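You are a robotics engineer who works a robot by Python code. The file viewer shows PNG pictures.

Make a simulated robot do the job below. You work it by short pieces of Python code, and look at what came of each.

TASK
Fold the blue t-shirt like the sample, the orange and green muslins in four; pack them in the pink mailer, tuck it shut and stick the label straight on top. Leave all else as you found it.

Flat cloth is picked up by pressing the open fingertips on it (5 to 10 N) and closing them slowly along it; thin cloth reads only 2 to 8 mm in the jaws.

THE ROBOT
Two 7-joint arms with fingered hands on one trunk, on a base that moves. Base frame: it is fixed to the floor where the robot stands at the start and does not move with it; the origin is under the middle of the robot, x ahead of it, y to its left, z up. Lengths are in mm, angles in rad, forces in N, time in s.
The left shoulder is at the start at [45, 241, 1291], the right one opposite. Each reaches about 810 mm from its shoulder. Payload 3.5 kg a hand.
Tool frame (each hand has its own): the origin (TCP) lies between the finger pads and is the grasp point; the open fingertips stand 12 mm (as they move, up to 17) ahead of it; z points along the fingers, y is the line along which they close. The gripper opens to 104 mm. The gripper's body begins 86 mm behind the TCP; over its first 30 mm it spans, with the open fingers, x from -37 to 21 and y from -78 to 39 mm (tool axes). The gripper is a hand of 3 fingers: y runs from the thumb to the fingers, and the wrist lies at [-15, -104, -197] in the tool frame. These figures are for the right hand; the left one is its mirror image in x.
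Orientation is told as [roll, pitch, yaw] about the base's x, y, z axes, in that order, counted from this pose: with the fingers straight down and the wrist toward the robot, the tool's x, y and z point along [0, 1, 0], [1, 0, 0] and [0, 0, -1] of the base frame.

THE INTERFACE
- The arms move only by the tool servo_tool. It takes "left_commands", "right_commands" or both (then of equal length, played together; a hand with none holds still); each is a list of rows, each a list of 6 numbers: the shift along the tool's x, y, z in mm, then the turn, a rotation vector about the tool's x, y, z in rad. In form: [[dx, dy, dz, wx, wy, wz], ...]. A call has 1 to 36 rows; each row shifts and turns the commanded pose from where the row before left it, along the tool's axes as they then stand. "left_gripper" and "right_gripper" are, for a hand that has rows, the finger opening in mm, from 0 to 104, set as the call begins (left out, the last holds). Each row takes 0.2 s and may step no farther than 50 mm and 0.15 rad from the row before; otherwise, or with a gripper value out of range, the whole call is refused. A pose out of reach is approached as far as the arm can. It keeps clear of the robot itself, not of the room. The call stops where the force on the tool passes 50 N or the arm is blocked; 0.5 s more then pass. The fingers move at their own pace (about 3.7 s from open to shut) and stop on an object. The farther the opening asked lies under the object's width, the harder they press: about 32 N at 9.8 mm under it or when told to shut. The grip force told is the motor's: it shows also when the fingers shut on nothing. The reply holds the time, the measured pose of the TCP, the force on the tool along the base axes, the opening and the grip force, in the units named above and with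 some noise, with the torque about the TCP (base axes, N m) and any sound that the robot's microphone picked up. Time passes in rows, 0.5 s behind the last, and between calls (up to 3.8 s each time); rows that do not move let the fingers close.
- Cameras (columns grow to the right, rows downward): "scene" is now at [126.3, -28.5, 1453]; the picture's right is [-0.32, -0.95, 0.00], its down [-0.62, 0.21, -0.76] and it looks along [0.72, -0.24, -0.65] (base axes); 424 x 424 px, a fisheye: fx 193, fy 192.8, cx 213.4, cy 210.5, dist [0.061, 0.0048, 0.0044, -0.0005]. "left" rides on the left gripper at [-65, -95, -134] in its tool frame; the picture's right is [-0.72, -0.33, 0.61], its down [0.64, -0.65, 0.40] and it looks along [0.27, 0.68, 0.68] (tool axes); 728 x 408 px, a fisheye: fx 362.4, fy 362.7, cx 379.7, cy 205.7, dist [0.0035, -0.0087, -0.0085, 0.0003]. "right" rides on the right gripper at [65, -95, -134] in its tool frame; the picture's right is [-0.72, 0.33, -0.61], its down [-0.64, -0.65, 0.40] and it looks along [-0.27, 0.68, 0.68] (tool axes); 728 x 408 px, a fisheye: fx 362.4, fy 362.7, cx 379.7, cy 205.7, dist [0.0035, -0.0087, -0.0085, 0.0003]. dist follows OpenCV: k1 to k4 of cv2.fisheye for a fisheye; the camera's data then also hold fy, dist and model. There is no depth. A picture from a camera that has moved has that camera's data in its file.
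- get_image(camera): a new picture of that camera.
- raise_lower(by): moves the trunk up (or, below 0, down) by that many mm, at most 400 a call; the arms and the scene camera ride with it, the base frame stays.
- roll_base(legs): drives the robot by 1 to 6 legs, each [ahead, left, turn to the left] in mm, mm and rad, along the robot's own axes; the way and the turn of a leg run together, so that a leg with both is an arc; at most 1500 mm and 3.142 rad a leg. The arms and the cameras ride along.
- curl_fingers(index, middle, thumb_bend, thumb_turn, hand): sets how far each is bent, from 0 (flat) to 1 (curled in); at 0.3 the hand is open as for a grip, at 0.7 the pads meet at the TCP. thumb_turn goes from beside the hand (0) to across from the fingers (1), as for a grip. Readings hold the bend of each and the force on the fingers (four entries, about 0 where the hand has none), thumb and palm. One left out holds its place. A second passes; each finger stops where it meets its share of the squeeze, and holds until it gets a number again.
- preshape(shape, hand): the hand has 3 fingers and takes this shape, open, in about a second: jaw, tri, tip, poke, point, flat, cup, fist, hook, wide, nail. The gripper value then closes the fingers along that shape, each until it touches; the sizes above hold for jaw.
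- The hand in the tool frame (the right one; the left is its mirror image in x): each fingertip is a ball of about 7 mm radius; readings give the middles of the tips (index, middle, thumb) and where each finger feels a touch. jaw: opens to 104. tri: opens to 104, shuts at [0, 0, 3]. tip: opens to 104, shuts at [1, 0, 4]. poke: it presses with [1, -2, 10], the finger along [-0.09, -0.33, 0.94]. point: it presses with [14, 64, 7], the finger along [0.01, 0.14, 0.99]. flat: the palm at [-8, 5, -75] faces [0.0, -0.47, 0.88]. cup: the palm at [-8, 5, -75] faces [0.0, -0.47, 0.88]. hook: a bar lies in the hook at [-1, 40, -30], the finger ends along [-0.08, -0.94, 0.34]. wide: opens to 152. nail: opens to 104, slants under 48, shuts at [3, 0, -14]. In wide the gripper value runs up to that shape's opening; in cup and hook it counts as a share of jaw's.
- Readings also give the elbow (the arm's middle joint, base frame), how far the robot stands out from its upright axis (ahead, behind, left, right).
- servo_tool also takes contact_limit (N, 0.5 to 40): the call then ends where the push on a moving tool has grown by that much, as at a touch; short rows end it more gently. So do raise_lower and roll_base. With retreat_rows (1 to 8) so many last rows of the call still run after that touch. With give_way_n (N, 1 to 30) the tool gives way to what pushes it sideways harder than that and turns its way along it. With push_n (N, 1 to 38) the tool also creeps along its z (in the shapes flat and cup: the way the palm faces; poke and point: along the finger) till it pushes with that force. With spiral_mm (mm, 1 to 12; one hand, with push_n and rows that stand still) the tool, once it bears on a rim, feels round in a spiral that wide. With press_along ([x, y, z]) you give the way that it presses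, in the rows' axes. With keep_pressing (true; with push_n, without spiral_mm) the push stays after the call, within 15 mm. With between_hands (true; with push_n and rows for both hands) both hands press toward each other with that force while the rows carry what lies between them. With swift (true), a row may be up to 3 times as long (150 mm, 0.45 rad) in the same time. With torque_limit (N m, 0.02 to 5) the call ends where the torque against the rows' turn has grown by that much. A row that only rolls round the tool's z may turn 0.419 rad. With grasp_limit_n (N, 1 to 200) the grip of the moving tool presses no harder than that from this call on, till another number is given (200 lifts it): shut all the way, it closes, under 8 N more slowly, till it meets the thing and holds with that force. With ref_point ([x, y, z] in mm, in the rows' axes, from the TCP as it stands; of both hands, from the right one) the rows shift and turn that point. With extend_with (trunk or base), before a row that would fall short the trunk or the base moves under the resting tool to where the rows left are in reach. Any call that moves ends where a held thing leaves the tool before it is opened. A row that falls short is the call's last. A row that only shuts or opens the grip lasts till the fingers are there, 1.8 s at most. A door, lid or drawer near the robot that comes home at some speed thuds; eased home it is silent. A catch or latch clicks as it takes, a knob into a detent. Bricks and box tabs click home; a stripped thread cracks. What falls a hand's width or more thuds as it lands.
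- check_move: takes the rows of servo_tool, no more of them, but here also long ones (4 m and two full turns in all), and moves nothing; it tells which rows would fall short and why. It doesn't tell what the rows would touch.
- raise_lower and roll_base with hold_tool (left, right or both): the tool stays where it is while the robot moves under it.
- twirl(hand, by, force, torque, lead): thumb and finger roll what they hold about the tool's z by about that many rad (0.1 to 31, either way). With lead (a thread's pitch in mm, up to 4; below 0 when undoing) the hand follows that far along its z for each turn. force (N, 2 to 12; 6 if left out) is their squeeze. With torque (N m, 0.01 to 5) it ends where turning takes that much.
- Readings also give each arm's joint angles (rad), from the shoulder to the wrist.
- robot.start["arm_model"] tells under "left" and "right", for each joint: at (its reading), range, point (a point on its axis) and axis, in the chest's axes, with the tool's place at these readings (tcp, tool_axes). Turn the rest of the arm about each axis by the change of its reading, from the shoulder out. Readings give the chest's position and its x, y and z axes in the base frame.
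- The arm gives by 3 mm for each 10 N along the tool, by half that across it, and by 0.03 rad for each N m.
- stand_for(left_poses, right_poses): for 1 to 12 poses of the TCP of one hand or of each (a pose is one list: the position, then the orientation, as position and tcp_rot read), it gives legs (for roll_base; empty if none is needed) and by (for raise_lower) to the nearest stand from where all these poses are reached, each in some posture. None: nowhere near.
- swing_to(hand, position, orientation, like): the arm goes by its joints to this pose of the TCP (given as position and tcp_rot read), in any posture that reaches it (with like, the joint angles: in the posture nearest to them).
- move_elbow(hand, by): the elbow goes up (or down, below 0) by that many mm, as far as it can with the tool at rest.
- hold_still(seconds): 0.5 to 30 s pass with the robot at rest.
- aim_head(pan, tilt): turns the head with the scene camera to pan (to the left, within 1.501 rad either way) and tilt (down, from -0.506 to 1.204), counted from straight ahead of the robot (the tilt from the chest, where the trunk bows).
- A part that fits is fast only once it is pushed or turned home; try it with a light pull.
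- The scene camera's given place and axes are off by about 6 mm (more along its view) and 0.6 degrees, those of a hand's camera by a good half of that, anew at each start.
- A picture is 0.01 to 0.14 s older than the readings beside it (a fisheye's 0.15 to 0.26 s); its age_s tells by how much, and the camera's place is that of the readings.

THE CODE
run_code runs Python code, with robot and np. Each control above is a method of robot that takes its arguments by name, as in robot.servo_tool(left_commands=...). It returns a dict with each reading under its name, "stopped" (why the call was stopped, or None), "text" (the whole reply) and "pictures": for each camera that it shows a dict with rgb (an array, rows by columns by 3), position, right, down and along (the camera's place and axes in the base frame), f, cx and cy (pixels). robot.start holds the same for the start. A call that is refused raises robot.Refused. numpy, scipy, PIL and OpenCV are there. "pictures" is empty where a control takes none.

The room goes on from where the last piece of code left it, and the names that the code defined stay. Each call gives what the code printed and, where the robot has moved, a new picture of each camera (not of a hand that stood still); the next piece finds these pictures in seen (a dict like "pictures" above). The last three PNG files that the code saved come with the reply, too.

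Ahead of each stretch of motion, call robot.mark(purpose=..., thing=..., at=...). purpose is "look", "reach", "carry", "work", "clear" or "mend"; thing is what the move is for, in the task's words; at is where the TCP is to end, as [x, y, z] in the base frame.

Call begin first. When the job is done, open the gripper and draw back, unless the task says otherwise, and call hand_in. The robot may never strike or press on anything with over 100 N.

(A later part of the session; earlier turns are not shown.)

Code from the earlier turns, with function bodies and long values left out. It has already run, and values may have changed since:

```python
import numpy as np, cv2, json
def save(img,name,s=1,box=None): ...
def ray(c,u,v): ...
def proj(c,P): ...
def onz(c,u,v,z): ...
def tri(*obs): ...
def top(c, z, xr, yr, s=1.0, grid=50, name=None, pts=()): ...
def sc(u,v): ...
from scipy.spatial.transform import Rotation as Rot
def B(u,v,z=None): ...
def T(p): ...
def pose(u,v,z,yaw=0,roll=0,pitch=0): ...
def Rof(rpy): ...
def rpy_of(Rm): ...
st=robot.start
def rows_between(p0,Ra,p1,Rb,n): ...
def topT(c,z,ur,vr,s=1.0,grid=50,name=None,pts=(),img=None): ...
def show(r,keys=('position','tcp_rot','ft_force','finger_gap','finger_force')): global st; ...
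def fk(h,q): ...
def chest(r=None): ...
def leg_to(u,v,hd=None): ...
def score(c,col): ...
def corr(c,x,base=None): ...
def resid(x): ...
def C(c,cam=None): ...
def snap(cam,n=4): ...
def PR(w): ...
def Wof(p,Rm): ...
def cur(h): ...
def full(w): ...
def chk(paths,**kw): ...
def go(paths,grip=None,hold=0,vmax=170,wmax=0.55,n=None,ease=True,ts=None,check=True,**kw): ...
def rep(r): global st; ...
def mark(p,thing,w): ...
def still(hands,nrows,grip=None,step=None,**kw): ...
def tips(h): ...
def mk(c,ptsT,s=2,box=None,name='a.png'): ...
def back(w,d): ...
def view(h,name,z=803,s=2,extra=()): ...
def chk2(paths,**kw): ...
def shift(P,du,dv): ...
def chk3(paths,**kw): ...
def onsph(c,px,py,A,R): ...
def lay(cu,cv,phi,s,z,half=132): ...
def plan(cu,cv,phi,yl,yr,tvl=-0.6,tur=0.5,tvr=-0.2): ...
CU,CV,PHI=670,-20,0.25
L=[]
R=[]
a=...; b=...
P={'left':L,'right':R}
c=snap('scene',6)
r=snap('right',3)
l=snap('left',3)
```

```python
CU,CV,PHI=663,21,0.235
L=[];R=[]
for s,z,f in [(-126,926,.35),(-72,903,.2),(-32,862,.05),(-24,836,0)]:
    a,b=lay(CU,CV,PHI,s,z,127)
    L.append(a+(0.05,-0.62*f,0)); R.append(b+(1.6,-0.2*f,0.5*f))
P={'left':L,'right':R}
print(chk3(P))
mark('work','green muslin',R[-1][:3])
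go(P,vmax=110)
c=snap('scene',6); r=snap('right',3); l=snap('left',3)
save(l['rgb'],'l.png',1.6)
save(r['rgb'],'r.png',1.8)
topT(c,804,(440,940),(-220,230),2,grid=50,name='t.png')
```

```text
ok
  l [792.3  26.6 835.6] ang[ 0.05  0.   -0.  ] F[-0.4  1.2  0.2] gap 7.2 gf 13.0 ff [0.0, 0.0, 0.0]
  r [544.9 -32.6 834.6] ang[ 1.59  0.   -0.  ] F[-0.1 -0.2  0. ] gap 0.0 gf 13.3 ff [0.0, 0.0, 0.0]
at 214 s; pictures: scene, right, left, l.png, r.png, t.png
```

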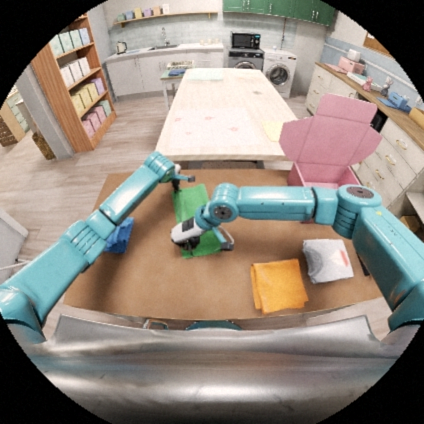

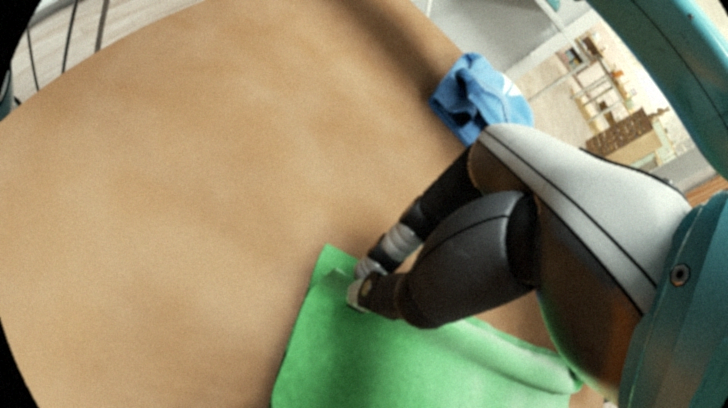

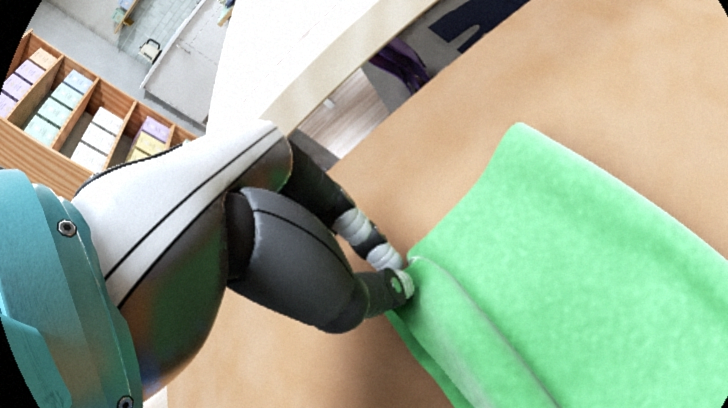

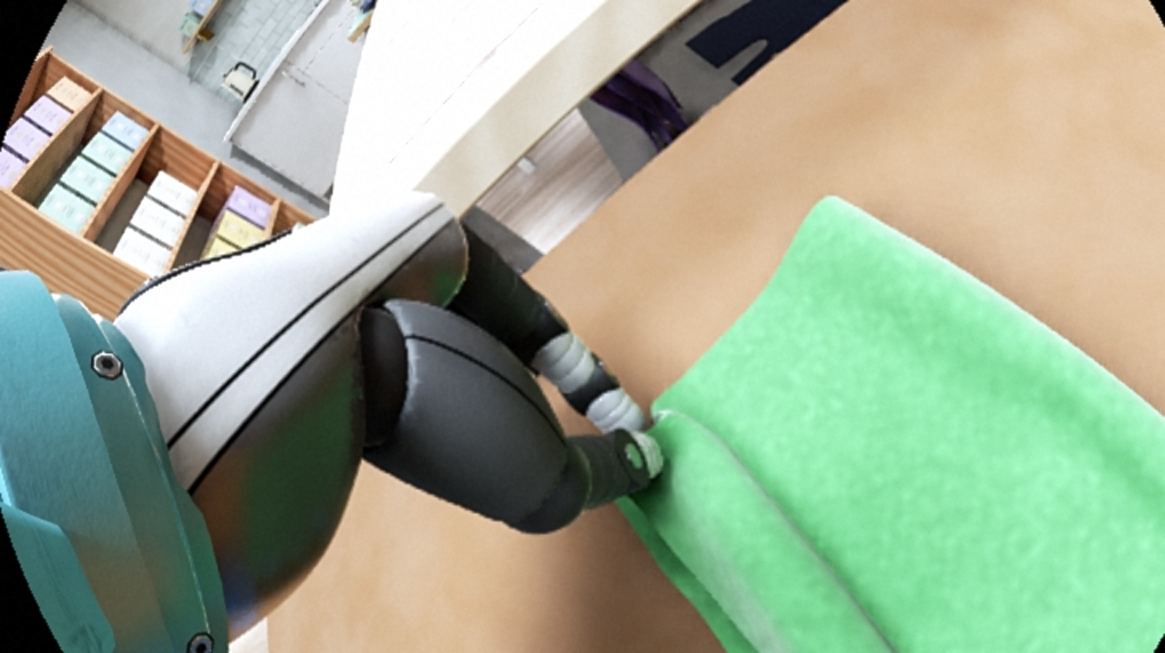

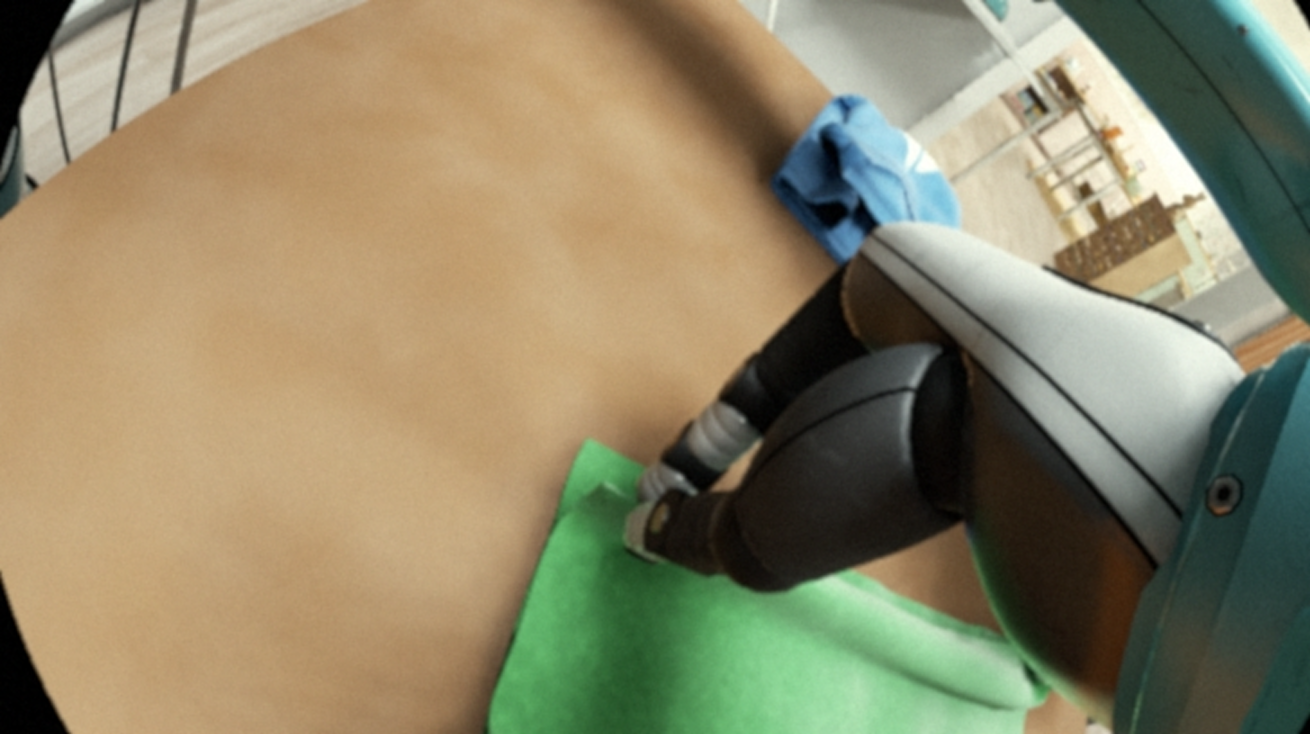

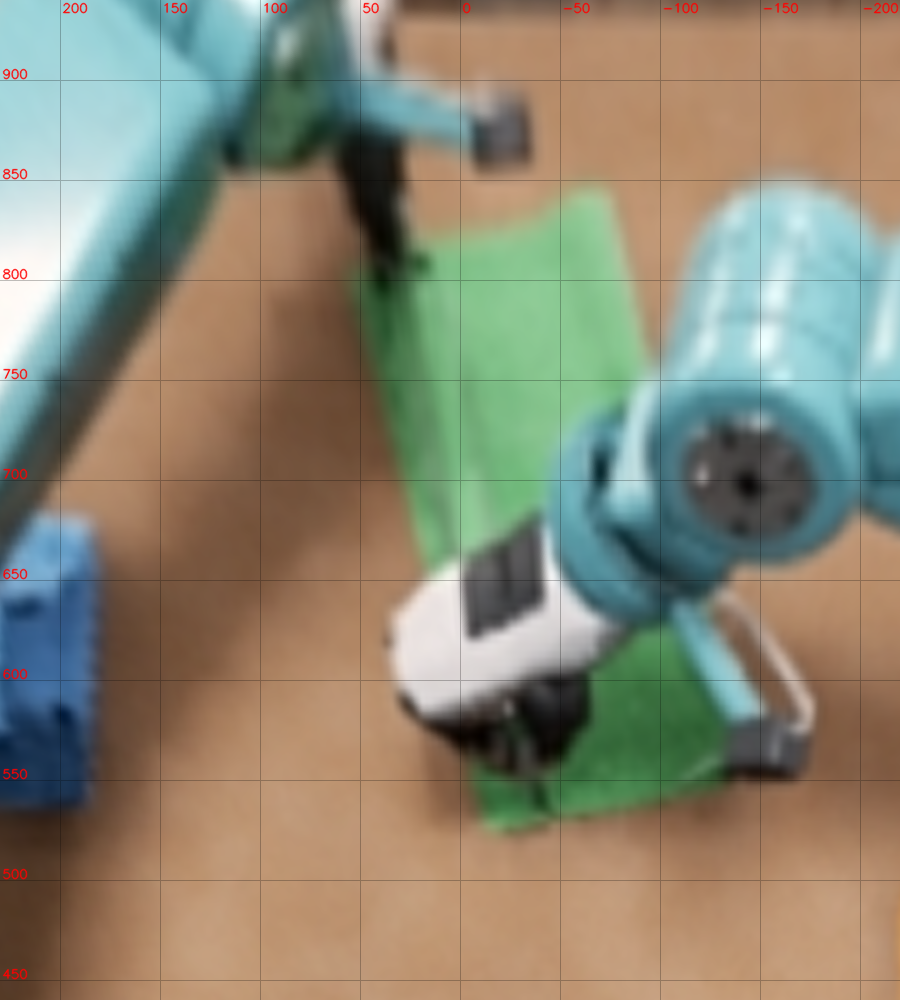

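```python
def ES(p):
    d=np.array(p[:2])-[CU,CV]; return np.round([d@[np.cos(PHI),np.sin(PHI)],d@[-np.sin(PHI),np.cos(PHI)],p[2]],1)
p,e=tri((l,833/1.6-.5,197/1.6-.5),(c,*proj(c,B(848,-66,804))))
print('far crease',ES(T(p)),e)
for z in (802,810,818): print(z,ES(T(onz(l,833/1.6-.5,197/1.6-.5,z))),ES(T(onz(l,1160/1.6,413/1.6,z))),ES(T(onz(r,490/1.8,715/1.8,z))))
print('near bottom corner',ES(T(onz(r,588/1.8-.5,438/1.8-.5,802))))
topT(l,806,(700,900),(-130,90),4,grid=20,name='tl.png')
save(r['rgb'],'r.png',4,(260,220,600,408))
save(l['rgb'],'l.png',4,(350,220,600,408))
```

```text
far crease [ 128.4 -122.4  835.4] [0.8 0.8]
802 [ 153.8 -134.5  802. ] [  14.9 -136.7  802. ] [-145.4  -94.5  802. ]
810 [ 147.5 -131.5  810. ] [  15.1 -133.6  810. ] [-148.4  -95.1  810. ]
818 [ 141.2 -128.4  818. ] [  15.4 -130.4  818. ] [-151.5  -95.7  818. ]
near bottom corner [-140.    -2.8  802. ]
at 214 s; pictures: tl.png, r.png, l.png
```

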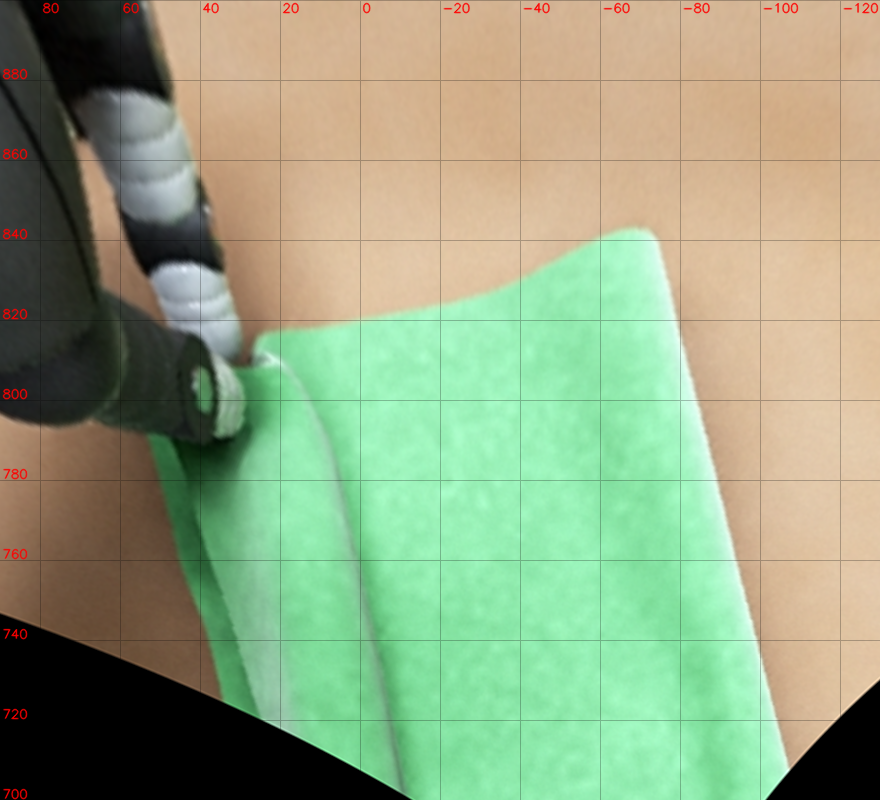

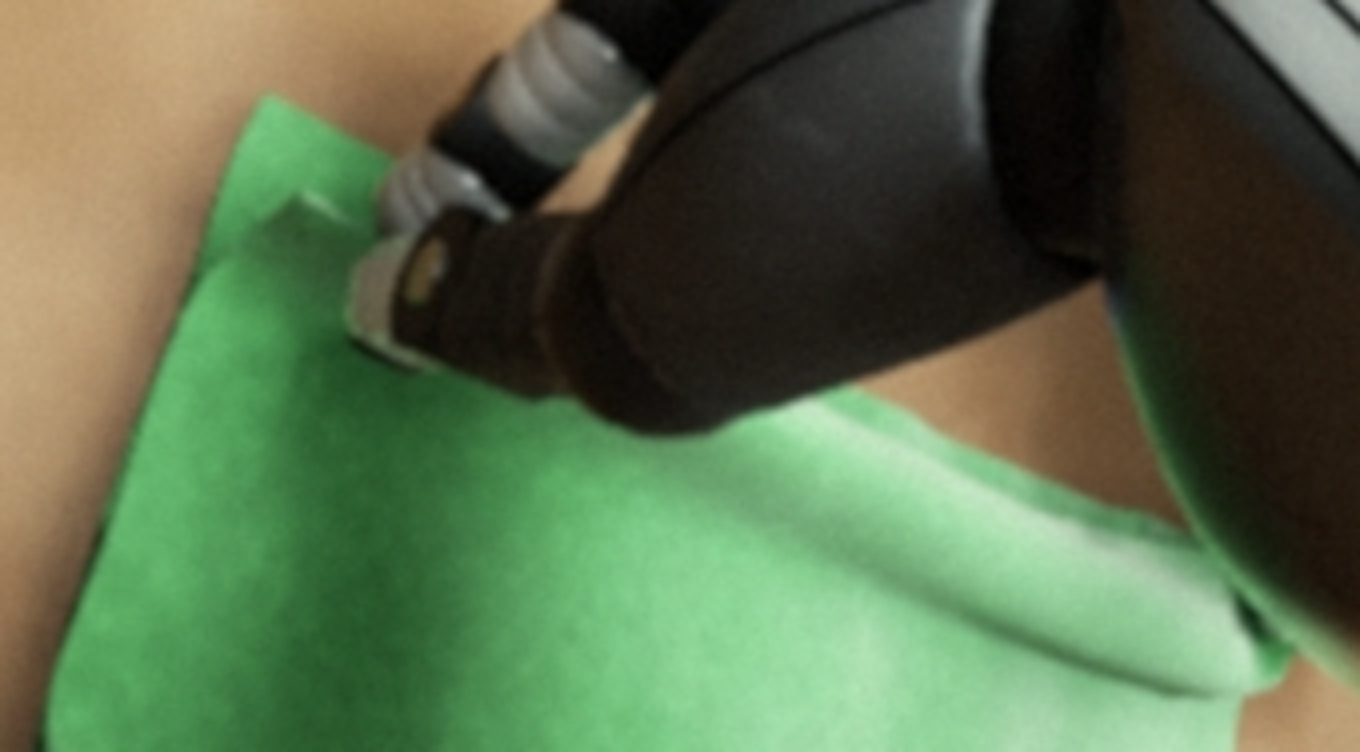

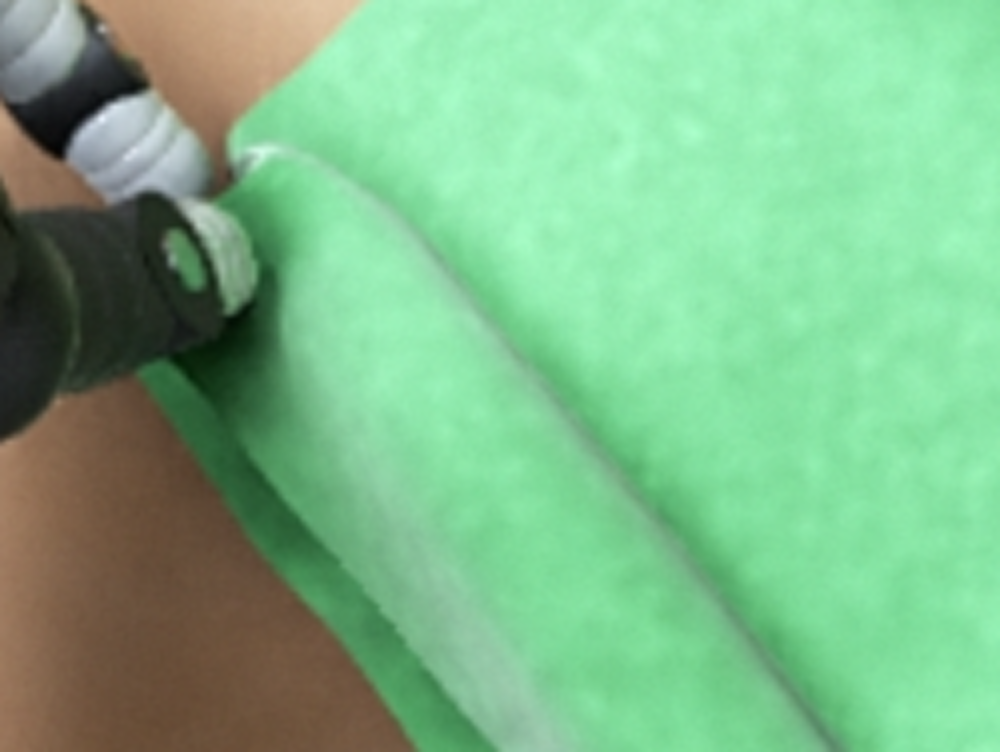

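```python
L=[];R=[]
for s,z,f in [(-70,884,.15),(-150,922,.35),(-112,898,.28),(-72,866,.15),(-40,840,.05),(-24,827,0)]:
    a,b=lay(CU,CV,PHI,s,z,127)
    L.append(a+(0.05,-0.62*f,0)); R.append(b+(1.6,-0.2*f,0.5*f))
P={'left':L,'right':R}
mark('mend','green muslin',R[-1][:3])
go(P,vmax=110)
c=snap('scene',6); r=snap('right',3); l=snap('left',3)
save(r['rgb'],'r.png',1.8)
topT(l,806,(700,900),(-130,90),4,grid=20,name='tl.png')
topT(c,804,(440,940),(-220,230),2,grid=50,name='t.png')
```

```text
l [792.1  26.7 826.3] ang[ 0.05 -0.   -0.  ] F[-0.6  0.8  0.2] gap 7.2 gf 13.1 ff [0.0, 0.1, 0.0]
  r [545.9 -32.  827.9] ang[1.6 0.  0. ] F[0.4 0.1 0.2] gap 0.0 gf 12.7 ff [0.0, 0.0, 0.0]
at 218 s; pictures: scene, right, left, r.png, tl.png, t.png
```

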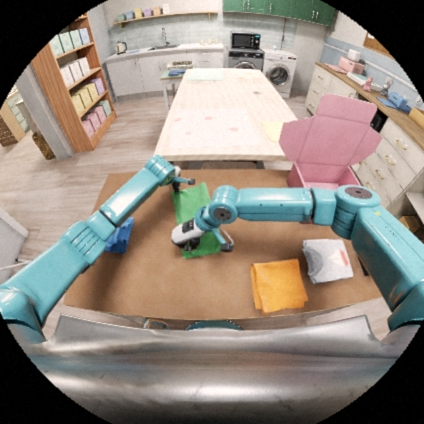

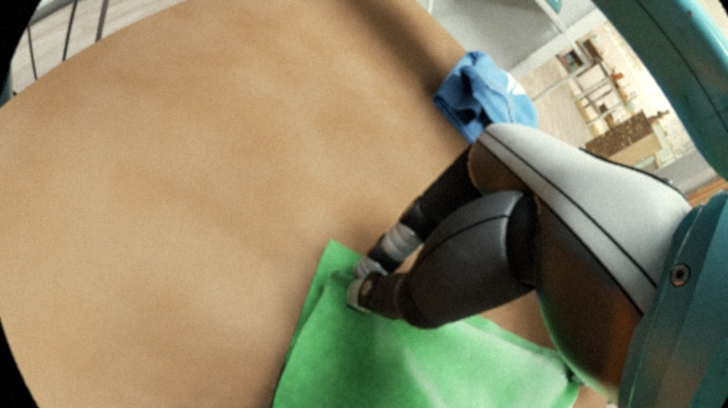

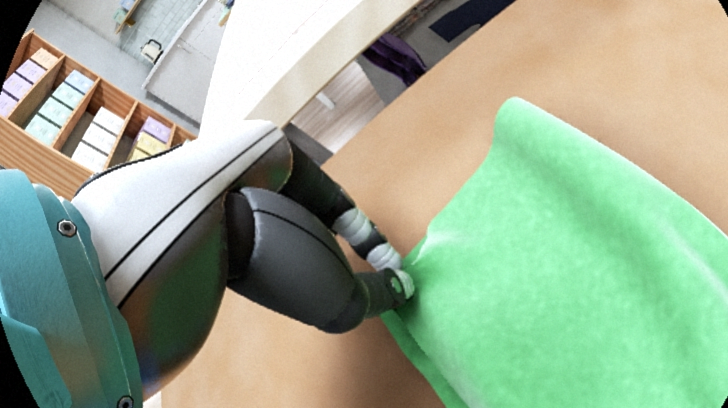

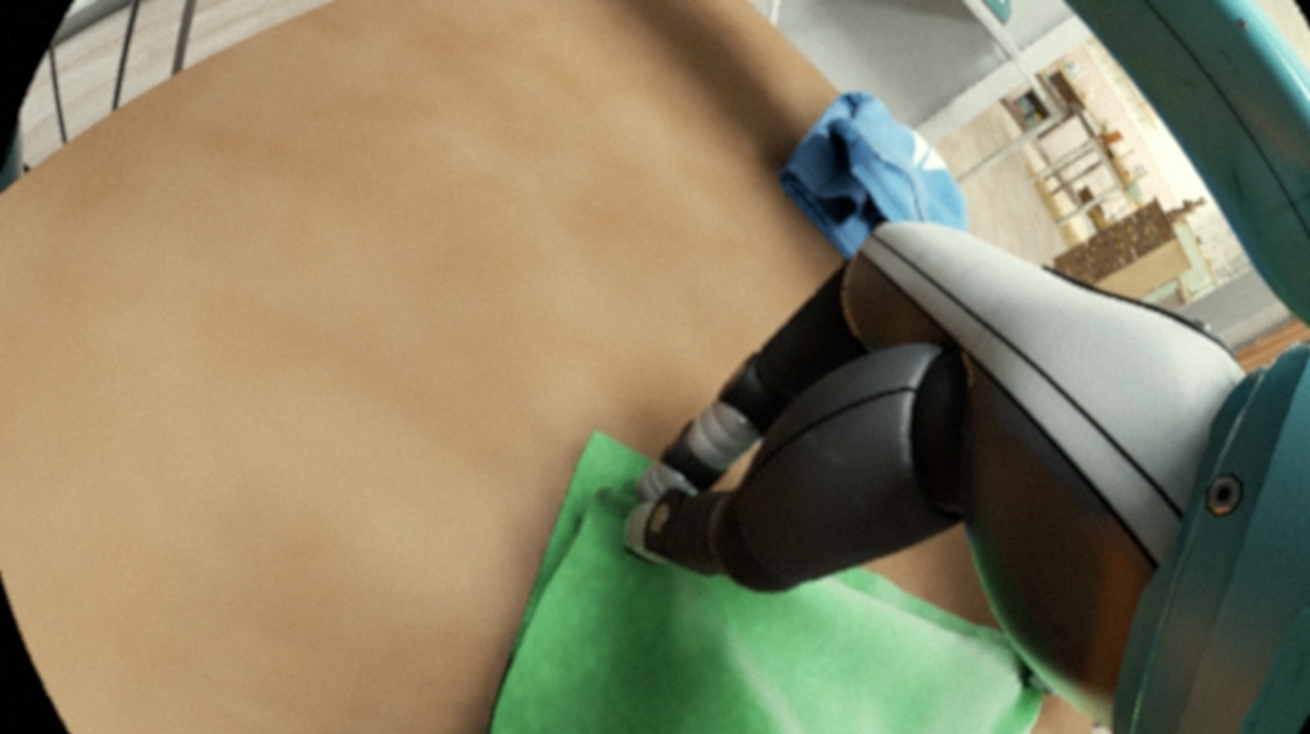

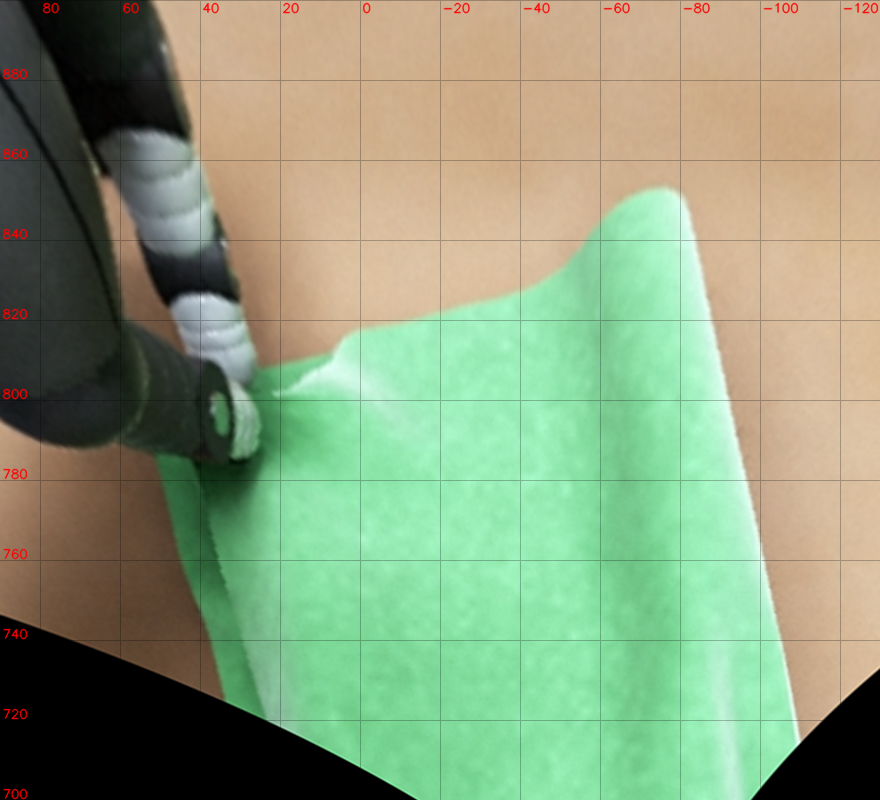

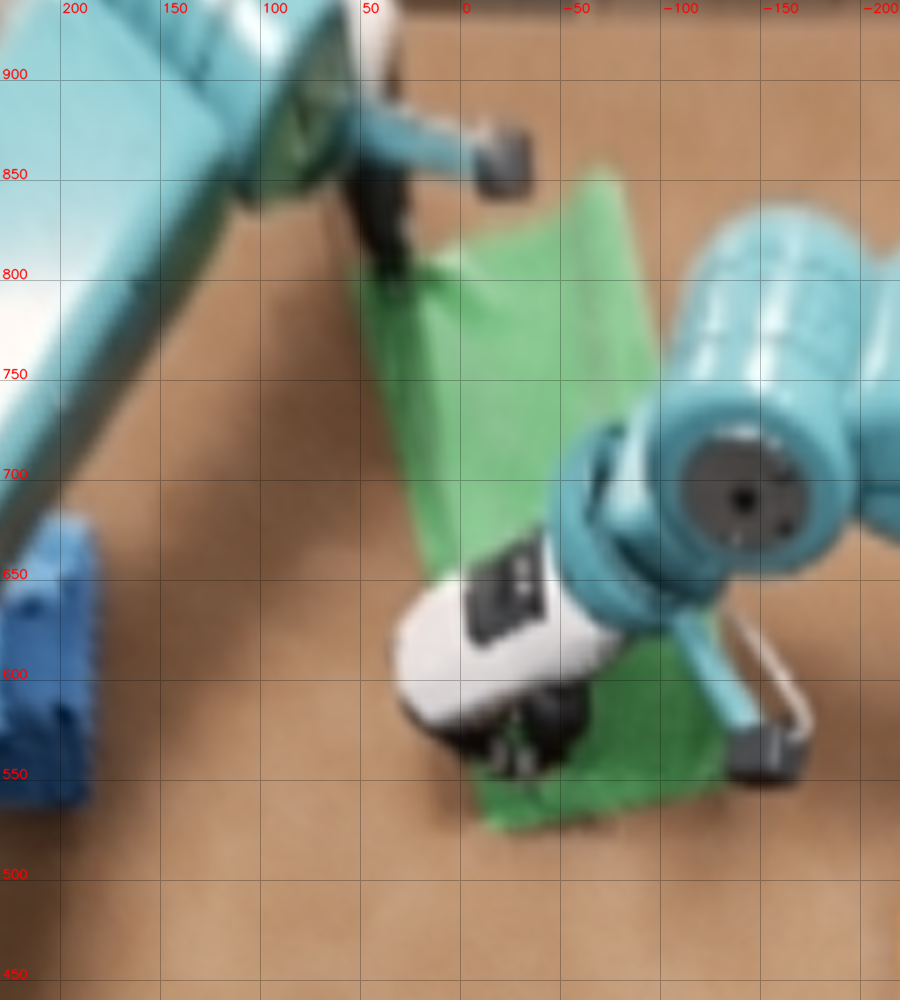

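```python
def WP(c0,phi,e,s,z,yaw=0,tv=0,tu=0):
    ev=np.array([np.cos(phi),np.sin(phi)]); n=np.array([-np.sin(phi),np.cos(phi)])
    p=np.array(c0)+e*ev+s*n
    Rm=Rot.from_euler('z',phi)*Rot.from_euler('zxy',[yaw,tu,tv])
    a=Rm.as_euler('zxy')
    return (p[0],p[1],z,a[0],a[2],a[1])
C0=(CU,CV)
for yw,ln in [(0,0.3),(0.15,0.2),(0.25,0.15),(0.4,0),(0.2,0.1),(0,0.2),(0.1,0.1)]:
    P={'left':[(790,30,865,0.05,0,0),WP(C0,PHI,3,-17,845,-yw,0,-ln),WP(C0,PHI,3,-17,812,-yw,0,-ln),WP(C0,PHI,-20,-17,990,-yw,-0.3,-ln)],
       'right':[(548,-45,865,1.5,0,0),WP(C0,PHI,3,-122,845,yw,0,ln),WP(C0,PHI,3,-122,812,yw,0,ln),WP(C0,PHI,-20,-122,990,yw,-0.3,ln)]}
    print(yw,ln,chk3(P))
```

```text
0 0.3 ok
0.15 0.2 ok
0.25 0.15 ok
0.4 0 ok
0.2 0.1 ok
0 0.2 ok
0.1 0.1 ok
at 218 s; pictures: scene
```

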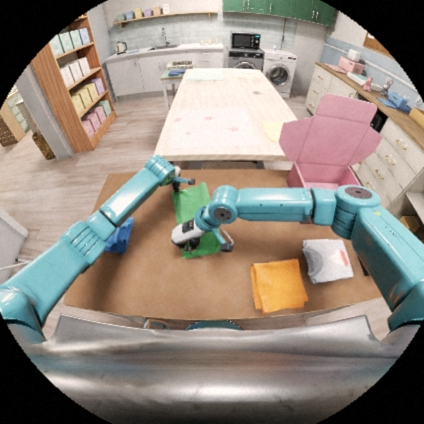

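```python
CAPS=[((1,10,2),(3,32,-40),10),((3,32,-40),(2,26,-92),13),((-14,30,-55),(-14,26,-92),13),((0,-12,2),(0,-35,-35),10),((0,-35,-35),(-3,-52,-90),22),
      ((-8,8,-100),(-12,-70,-160),31),((-8,-45,-105),(-12,-70,-160),31),((-15,-104,-197),(-15,-104,-197),55),((68,-102,-141),(68,-102,-141),22),((65,-100,-140),(15,-85,-165),9)]
def hs(h,w,caps=None):
    p,Rm=PR(full(w)); out=[]
    for a,b,r_ in (caps or CAPS):
        a=np.array(a,float);b=np.array(b,float)
        if h=='left': a[0]*=-1;b[0]*=-1
        for t in np.linspace(0,1,max(1,int(np.linalg.norm(b-a)/10))+1):
            out.append(np.r_[T(p+Rm@(a+t*(b-a))),r_])
    return np.array(out)
def gapLR(wl,wr):
    a=hs('left',wl);b=hs('right',wr)
    d=np.linalg.norm(a[:,None,:3]-b[None,:,:3],axis=2)-a[:,None,3]-b[None,:,3]
    return d.min()
def gaps(P,**kw):
    rows,pts=plan(P,**kw); return np.round([gapLR(a,b) for a,b in zip(pts['left'],pts['right'])]).astype(int).tolist()
a,b=lay(CU,CV,PHI,-23,821,127)
P1={'left':[a+(0.05,0,0)],'right':[b+(1.6,0,0)]}
HL=WP(C0,PHI,3,-17,845,-0.15,0,-0.2);HR=WP(C0,PHI,3,-122,845,0.15,0,0.2)
P2={'left':[(792,30,850,0.05,0,-0.02),(750,35,872,0.07,0,-0.12),HL],'right':[(547,-34,850,1.55,0,0),(600,-95,875,1.0,0,0.12),HR]}
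print(gaps(P2))
mark('clear','green muslin',b)
go(P1,vmax=60)
still(['left','right'],5,grip={'left':26,'right':26})
mark('reach','green muslin',HR[:3])
go(P2,vmax=150,wmax=0.7)
c=snap('scene',6); r=snap('right',4); l=snap('left',4)
topT(l,805,(500,880),(-180,100),2.5,grid=50,name='tl.png')
topT(r,805,(500,880),(-180,100),2.5,grid=50,name='tr.png')
topT(c,805,(480,900),(-200,120),2.3,grid=50,name='t.png')
```

```text
[85, 86, 86, 81, 69, 59, 54, 51, 47, 47, 53, 66, 38, 20, 15]
  l [791.5  28.1 821.6] ang[ 0.05 -0.   -0.  ] F[-0.2  1.5  0. ] gap 7.2 gf 12.5 ff [0.0, 0.0, 0.0]
  r [544.7 -30.3 821. ] ang[ 1.6 -0.   0. ] F[0.5 0.  0.3] gap 0.0 gf 12.9 ff [0.0, 0.0, 0.0]
  l [791.6  28.2 821.5] ang[ 0.05 -0.   -0.  ] F[0.1 1.1 0. ] gap 26.6 gf 0.1 ff [0.0, 0.0, 0.0]
  r [544.8 -30.5 821. ] ang[1.6 0.  0. ] F[ 0.4 -0.1  0. ] gap 25.8 gf 0.0 ff [0.1, 0.0, 0.1]
  l [670.    5.6 844.8] ang[ 0.08 -0.04 -0.19] F[-0.5  1.4  0.7] gap 26.6 gf 0.1 ff [0.0, 0.1, 0.0]
  r [694.1 -97.7 844.7] ang[0.38 0.05 0.19] F[ 0.2  0.2 -0.1] gap 25.8 gf 0.0 ff [0.0, 0.0, 0.1]
at 224 s; pictures: scene, right, left, tl.png, tr.png, t.png
```

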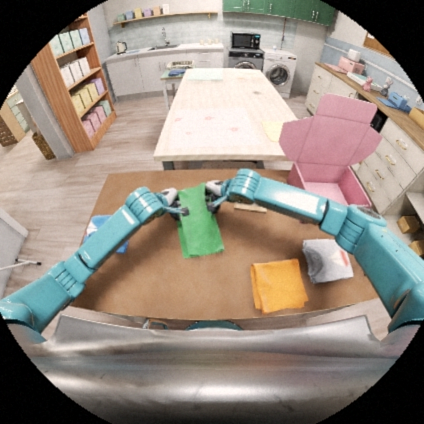

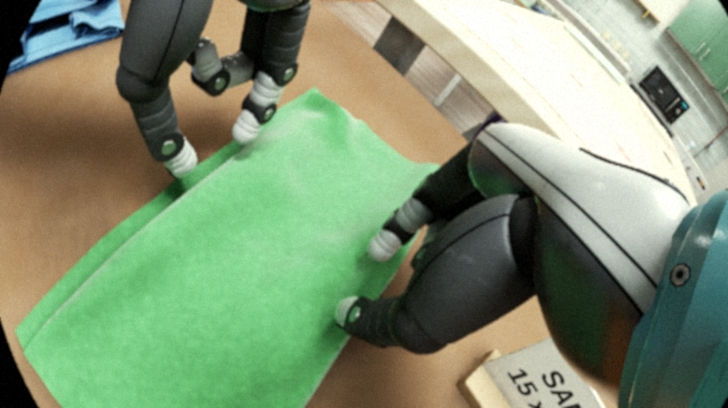

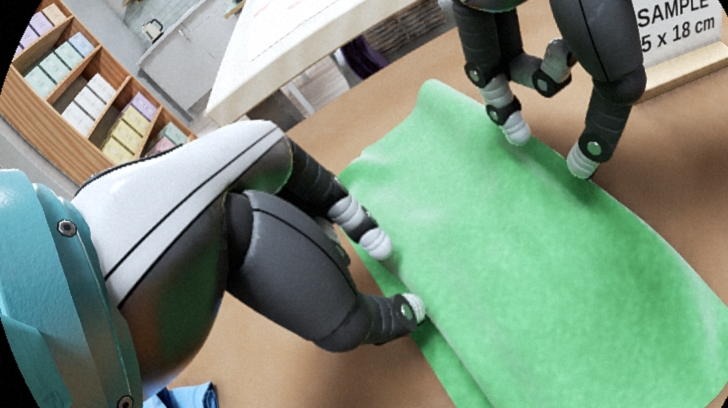

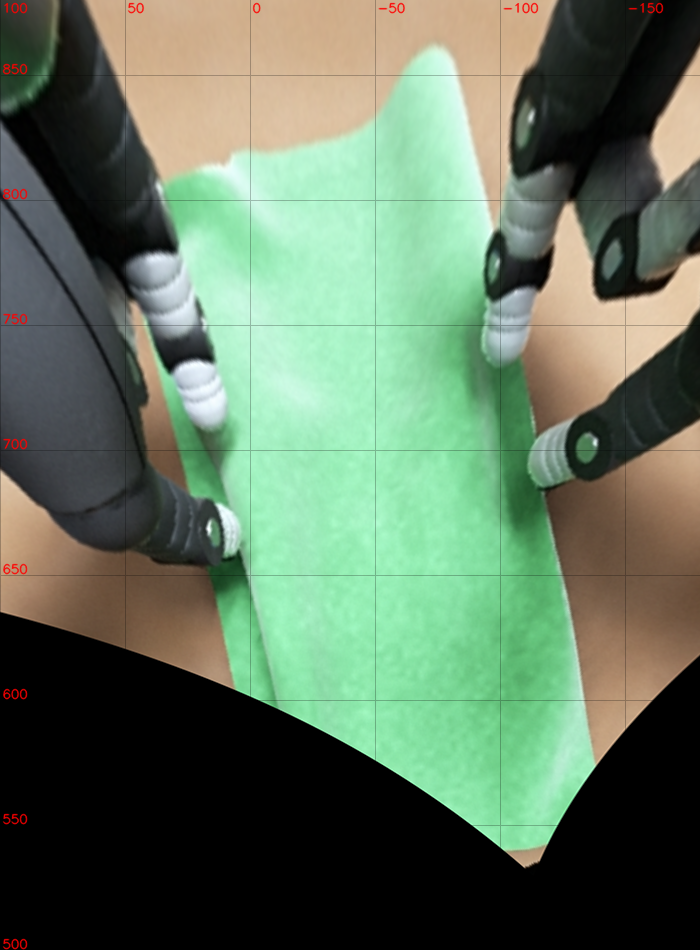

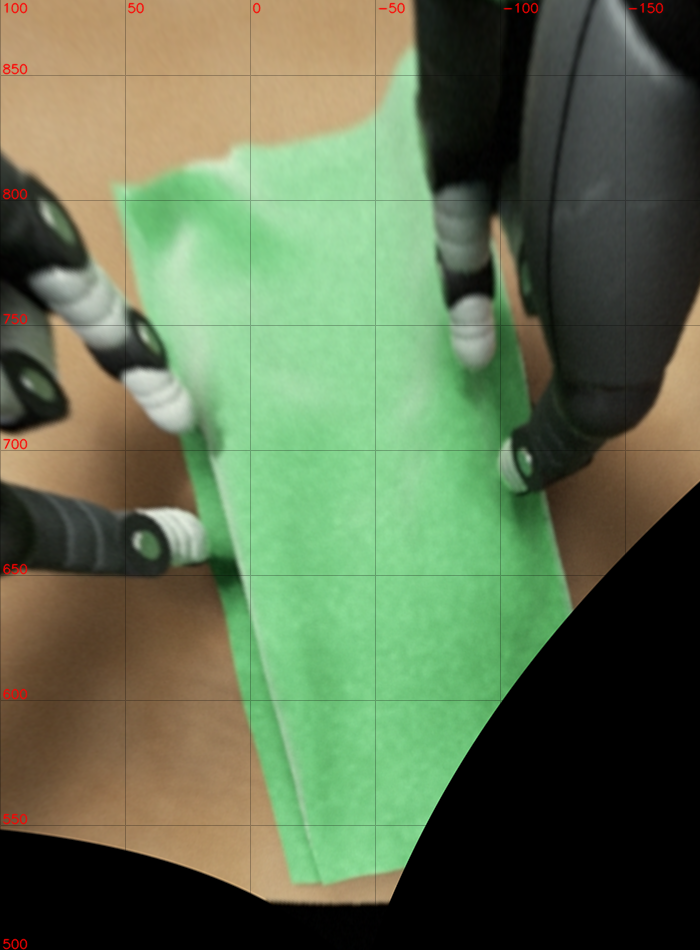

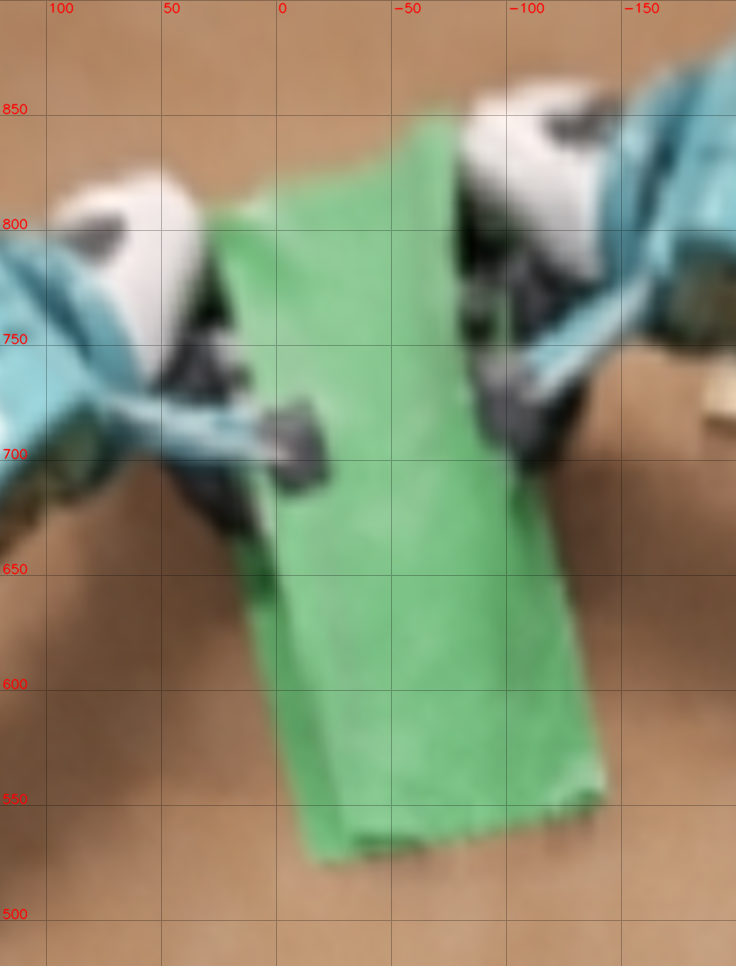

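```python
save(r['rgb'],'r.png',3,(0,60,460,408))
print([ES(t) for t in tips('left')[[0,2]]],[ES(t) for t in tips('right')[[0,2]]])
P={'left':[WP(C0,PHI,4.5,-24,823,-0.13,0,-0.2)],'right':[WP(C0,PHI,4.5,-125,823,0.13,0,0.2)]}
print(gaps(P))
go(P,vmax=70,grip={'left':28,'right':28})
H=['left','right']
still(H,6,step={h:[[0,0,4,0,0,0],[0,0,3,0,0,0]] for h in H},push_n=6)
print([ES(t) for t in tips('left')[[0,2]]],[ES(t) for t in tips('right')[[0,2]]])
r=snap('right',2); save(r['rgb'],'r0.png',1.8)
```

```text
[array([ 22.6, -20.4, 841.4]), array([-17.3, -14. , 841.4])] [array([  22.7, -118.8,  841.1]), array([ -18.5, -124.8,  841.6])]
[16, 13, 10, 7]
  l [672.6  -1.2 823.1] ang[ 0.11 -0.05 -0.19] F[-0.1  1.1  0.9] gap 27.4 gf 0.0 ff [0.0, 0.0, 0.0]
  r [696.8 -99.  822.9] ang[0.37 0.04 0.2 ] F[ 0.3  0.1 -0.1] gap 27.4 gf 0.1 ff [0.0, 0.0, 0.0]
  l [673.3  -3.3 814.4] ang[ 0.11 -0.05 -0.2 ] F[-0.8  2.1  5.4] gap 25.8 gf 0.0 ff [0.1, 0.1, 0.1]
  r [696.4 -96.3 813.5] ang[0.37 0.04 0.19] F[ 0.1 -1.   5.7] gap 28.1 gf 0.1 ff [0.0, 0.0, 0.0]
[array([ 25.1, -29.3, 810.5]), array([-17.6, -24. , 811.1])] [array([  25.8, -117.3,  810. ]), array([ -16. , -124.5,  809.9])]
at 227 s; pictures: scene, right, left, r.png, r0.png
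```

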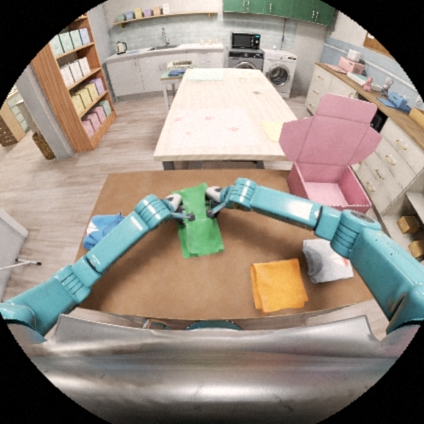

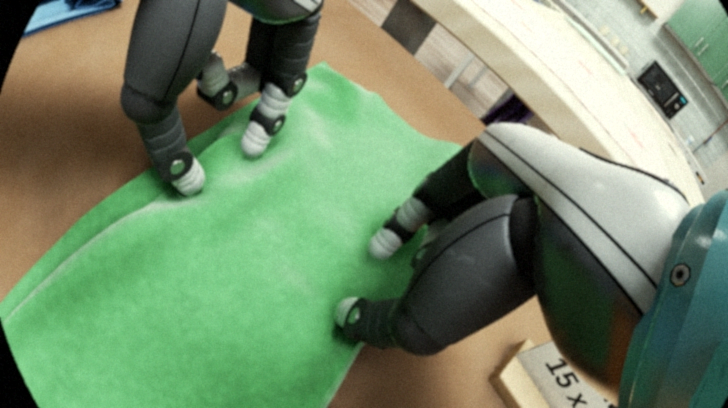

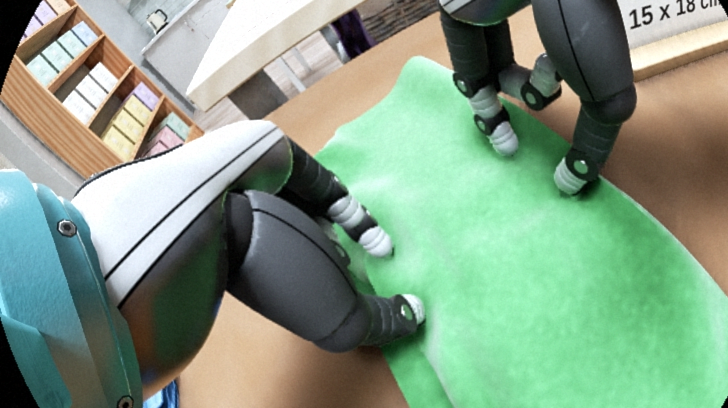

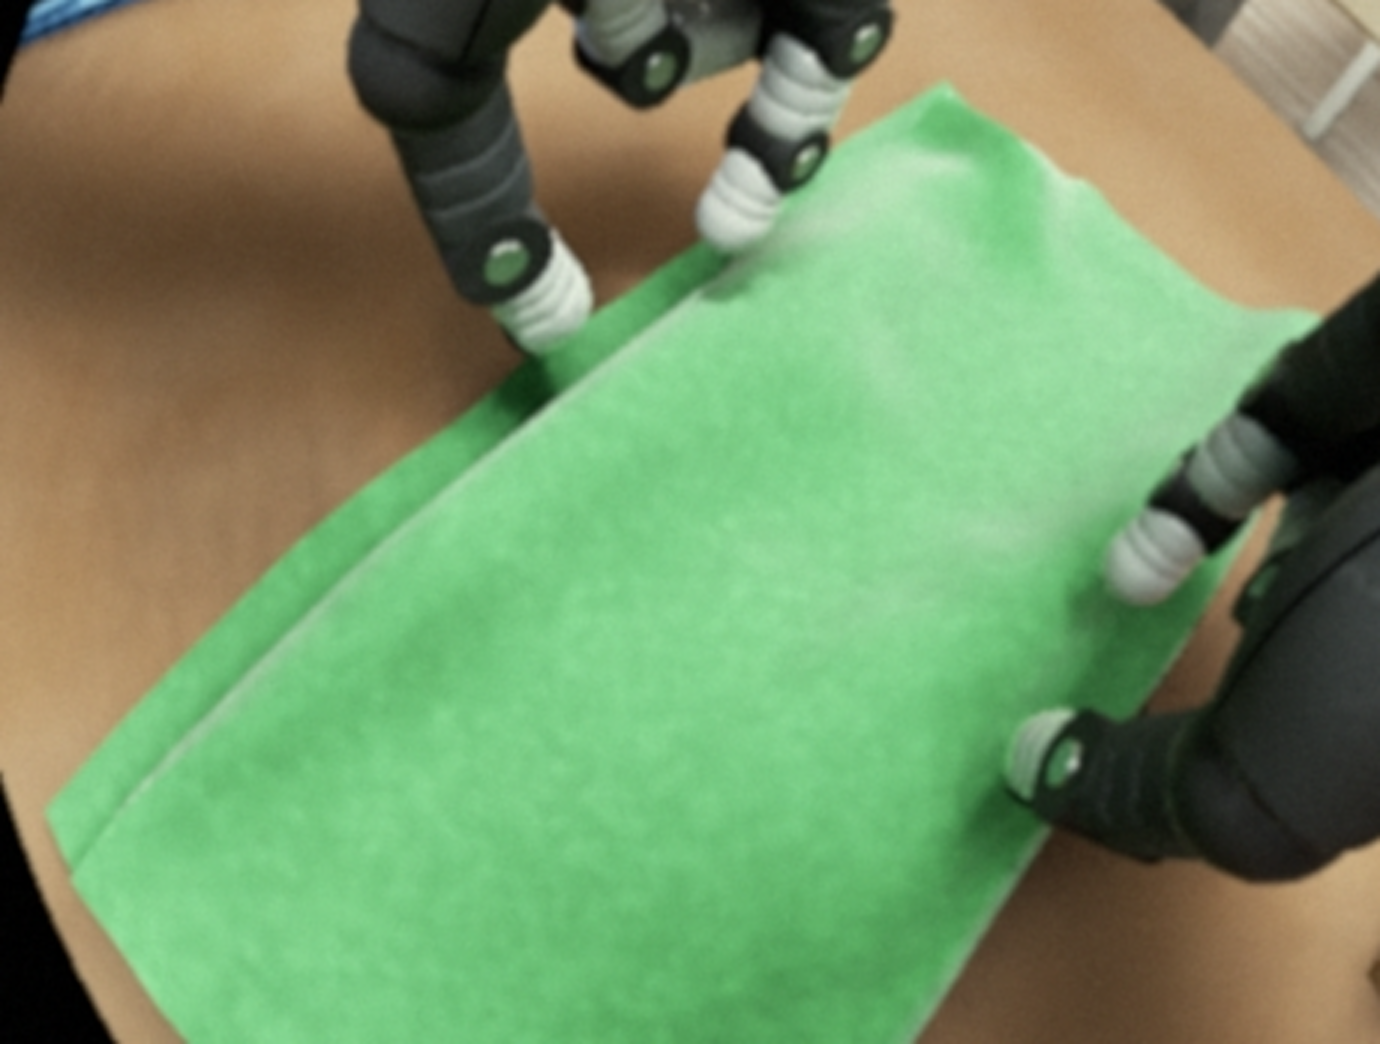

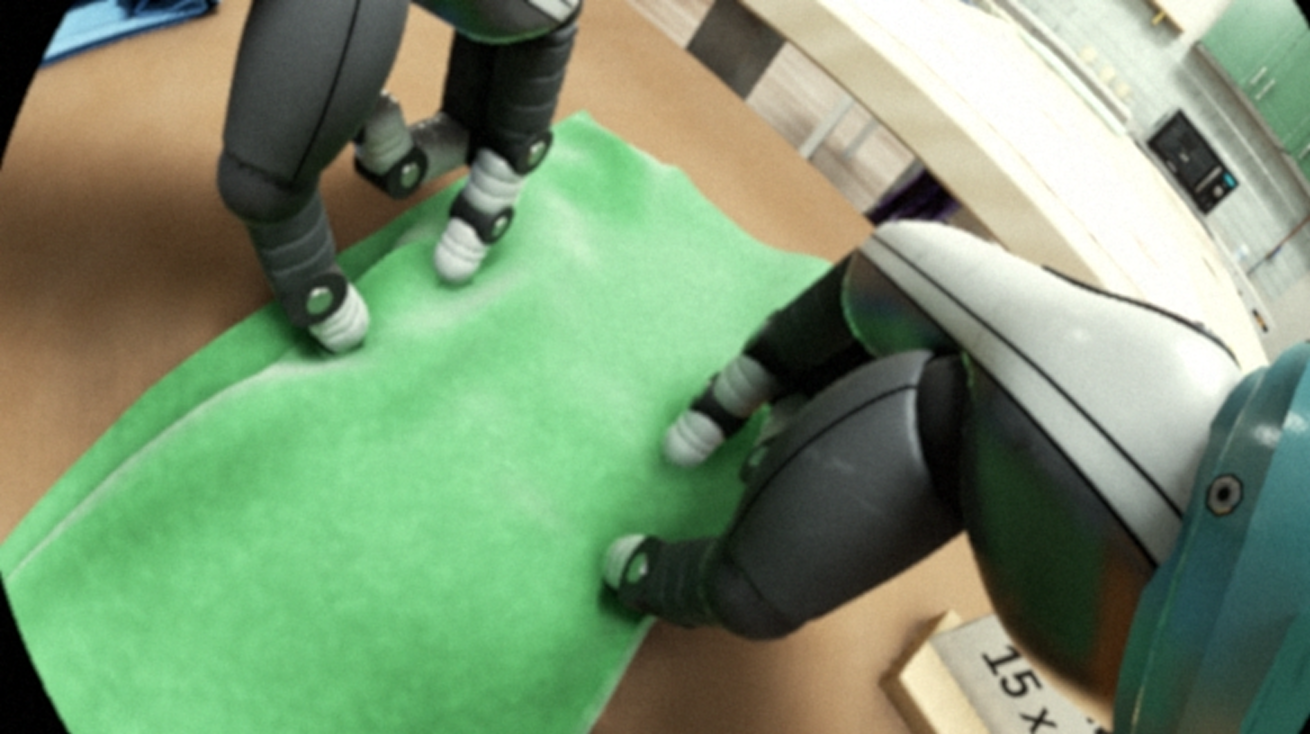

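```python
mark('work','green muslin',cur('right')[:3])
still(H,8,grip={'left':0,'right':0},push_n=6,grasp_limit_n=13)
print(st['left_fingertips'],st['right_fingertips'])
r=snap('right',2); save(r['rgb'],'r.png',1.8)
l=snap('left',2); save(l['rgb'],'l.png',1.8)
```

```text
l [673.4  -4.8 814.2] ang[ 0.11 -0.05 -0.2 ] F[0.2 0.5 5. ] gap 0.0 gf 12.9 ff [0.0, 0.0, 0.0]
  r [695.6 -95.5 813.6] ang[0.37 0.04 0.2 ] F[-0.3  0.2  7. ] gap 0.0 gf 13.1 ff [0.0, 0.1, 0.0]
[[-2.2, 4.8, 5.1], [9.0, -2.8, -58.3], [0.2, -8.5, 3.2]] [[2.1, 3.5, 4.5], [-8.8, -1.8, -57.8], [0.4, -8.2, 4.3]]
at 230 s; pictures: scene, right, left, r.png, l.png
```

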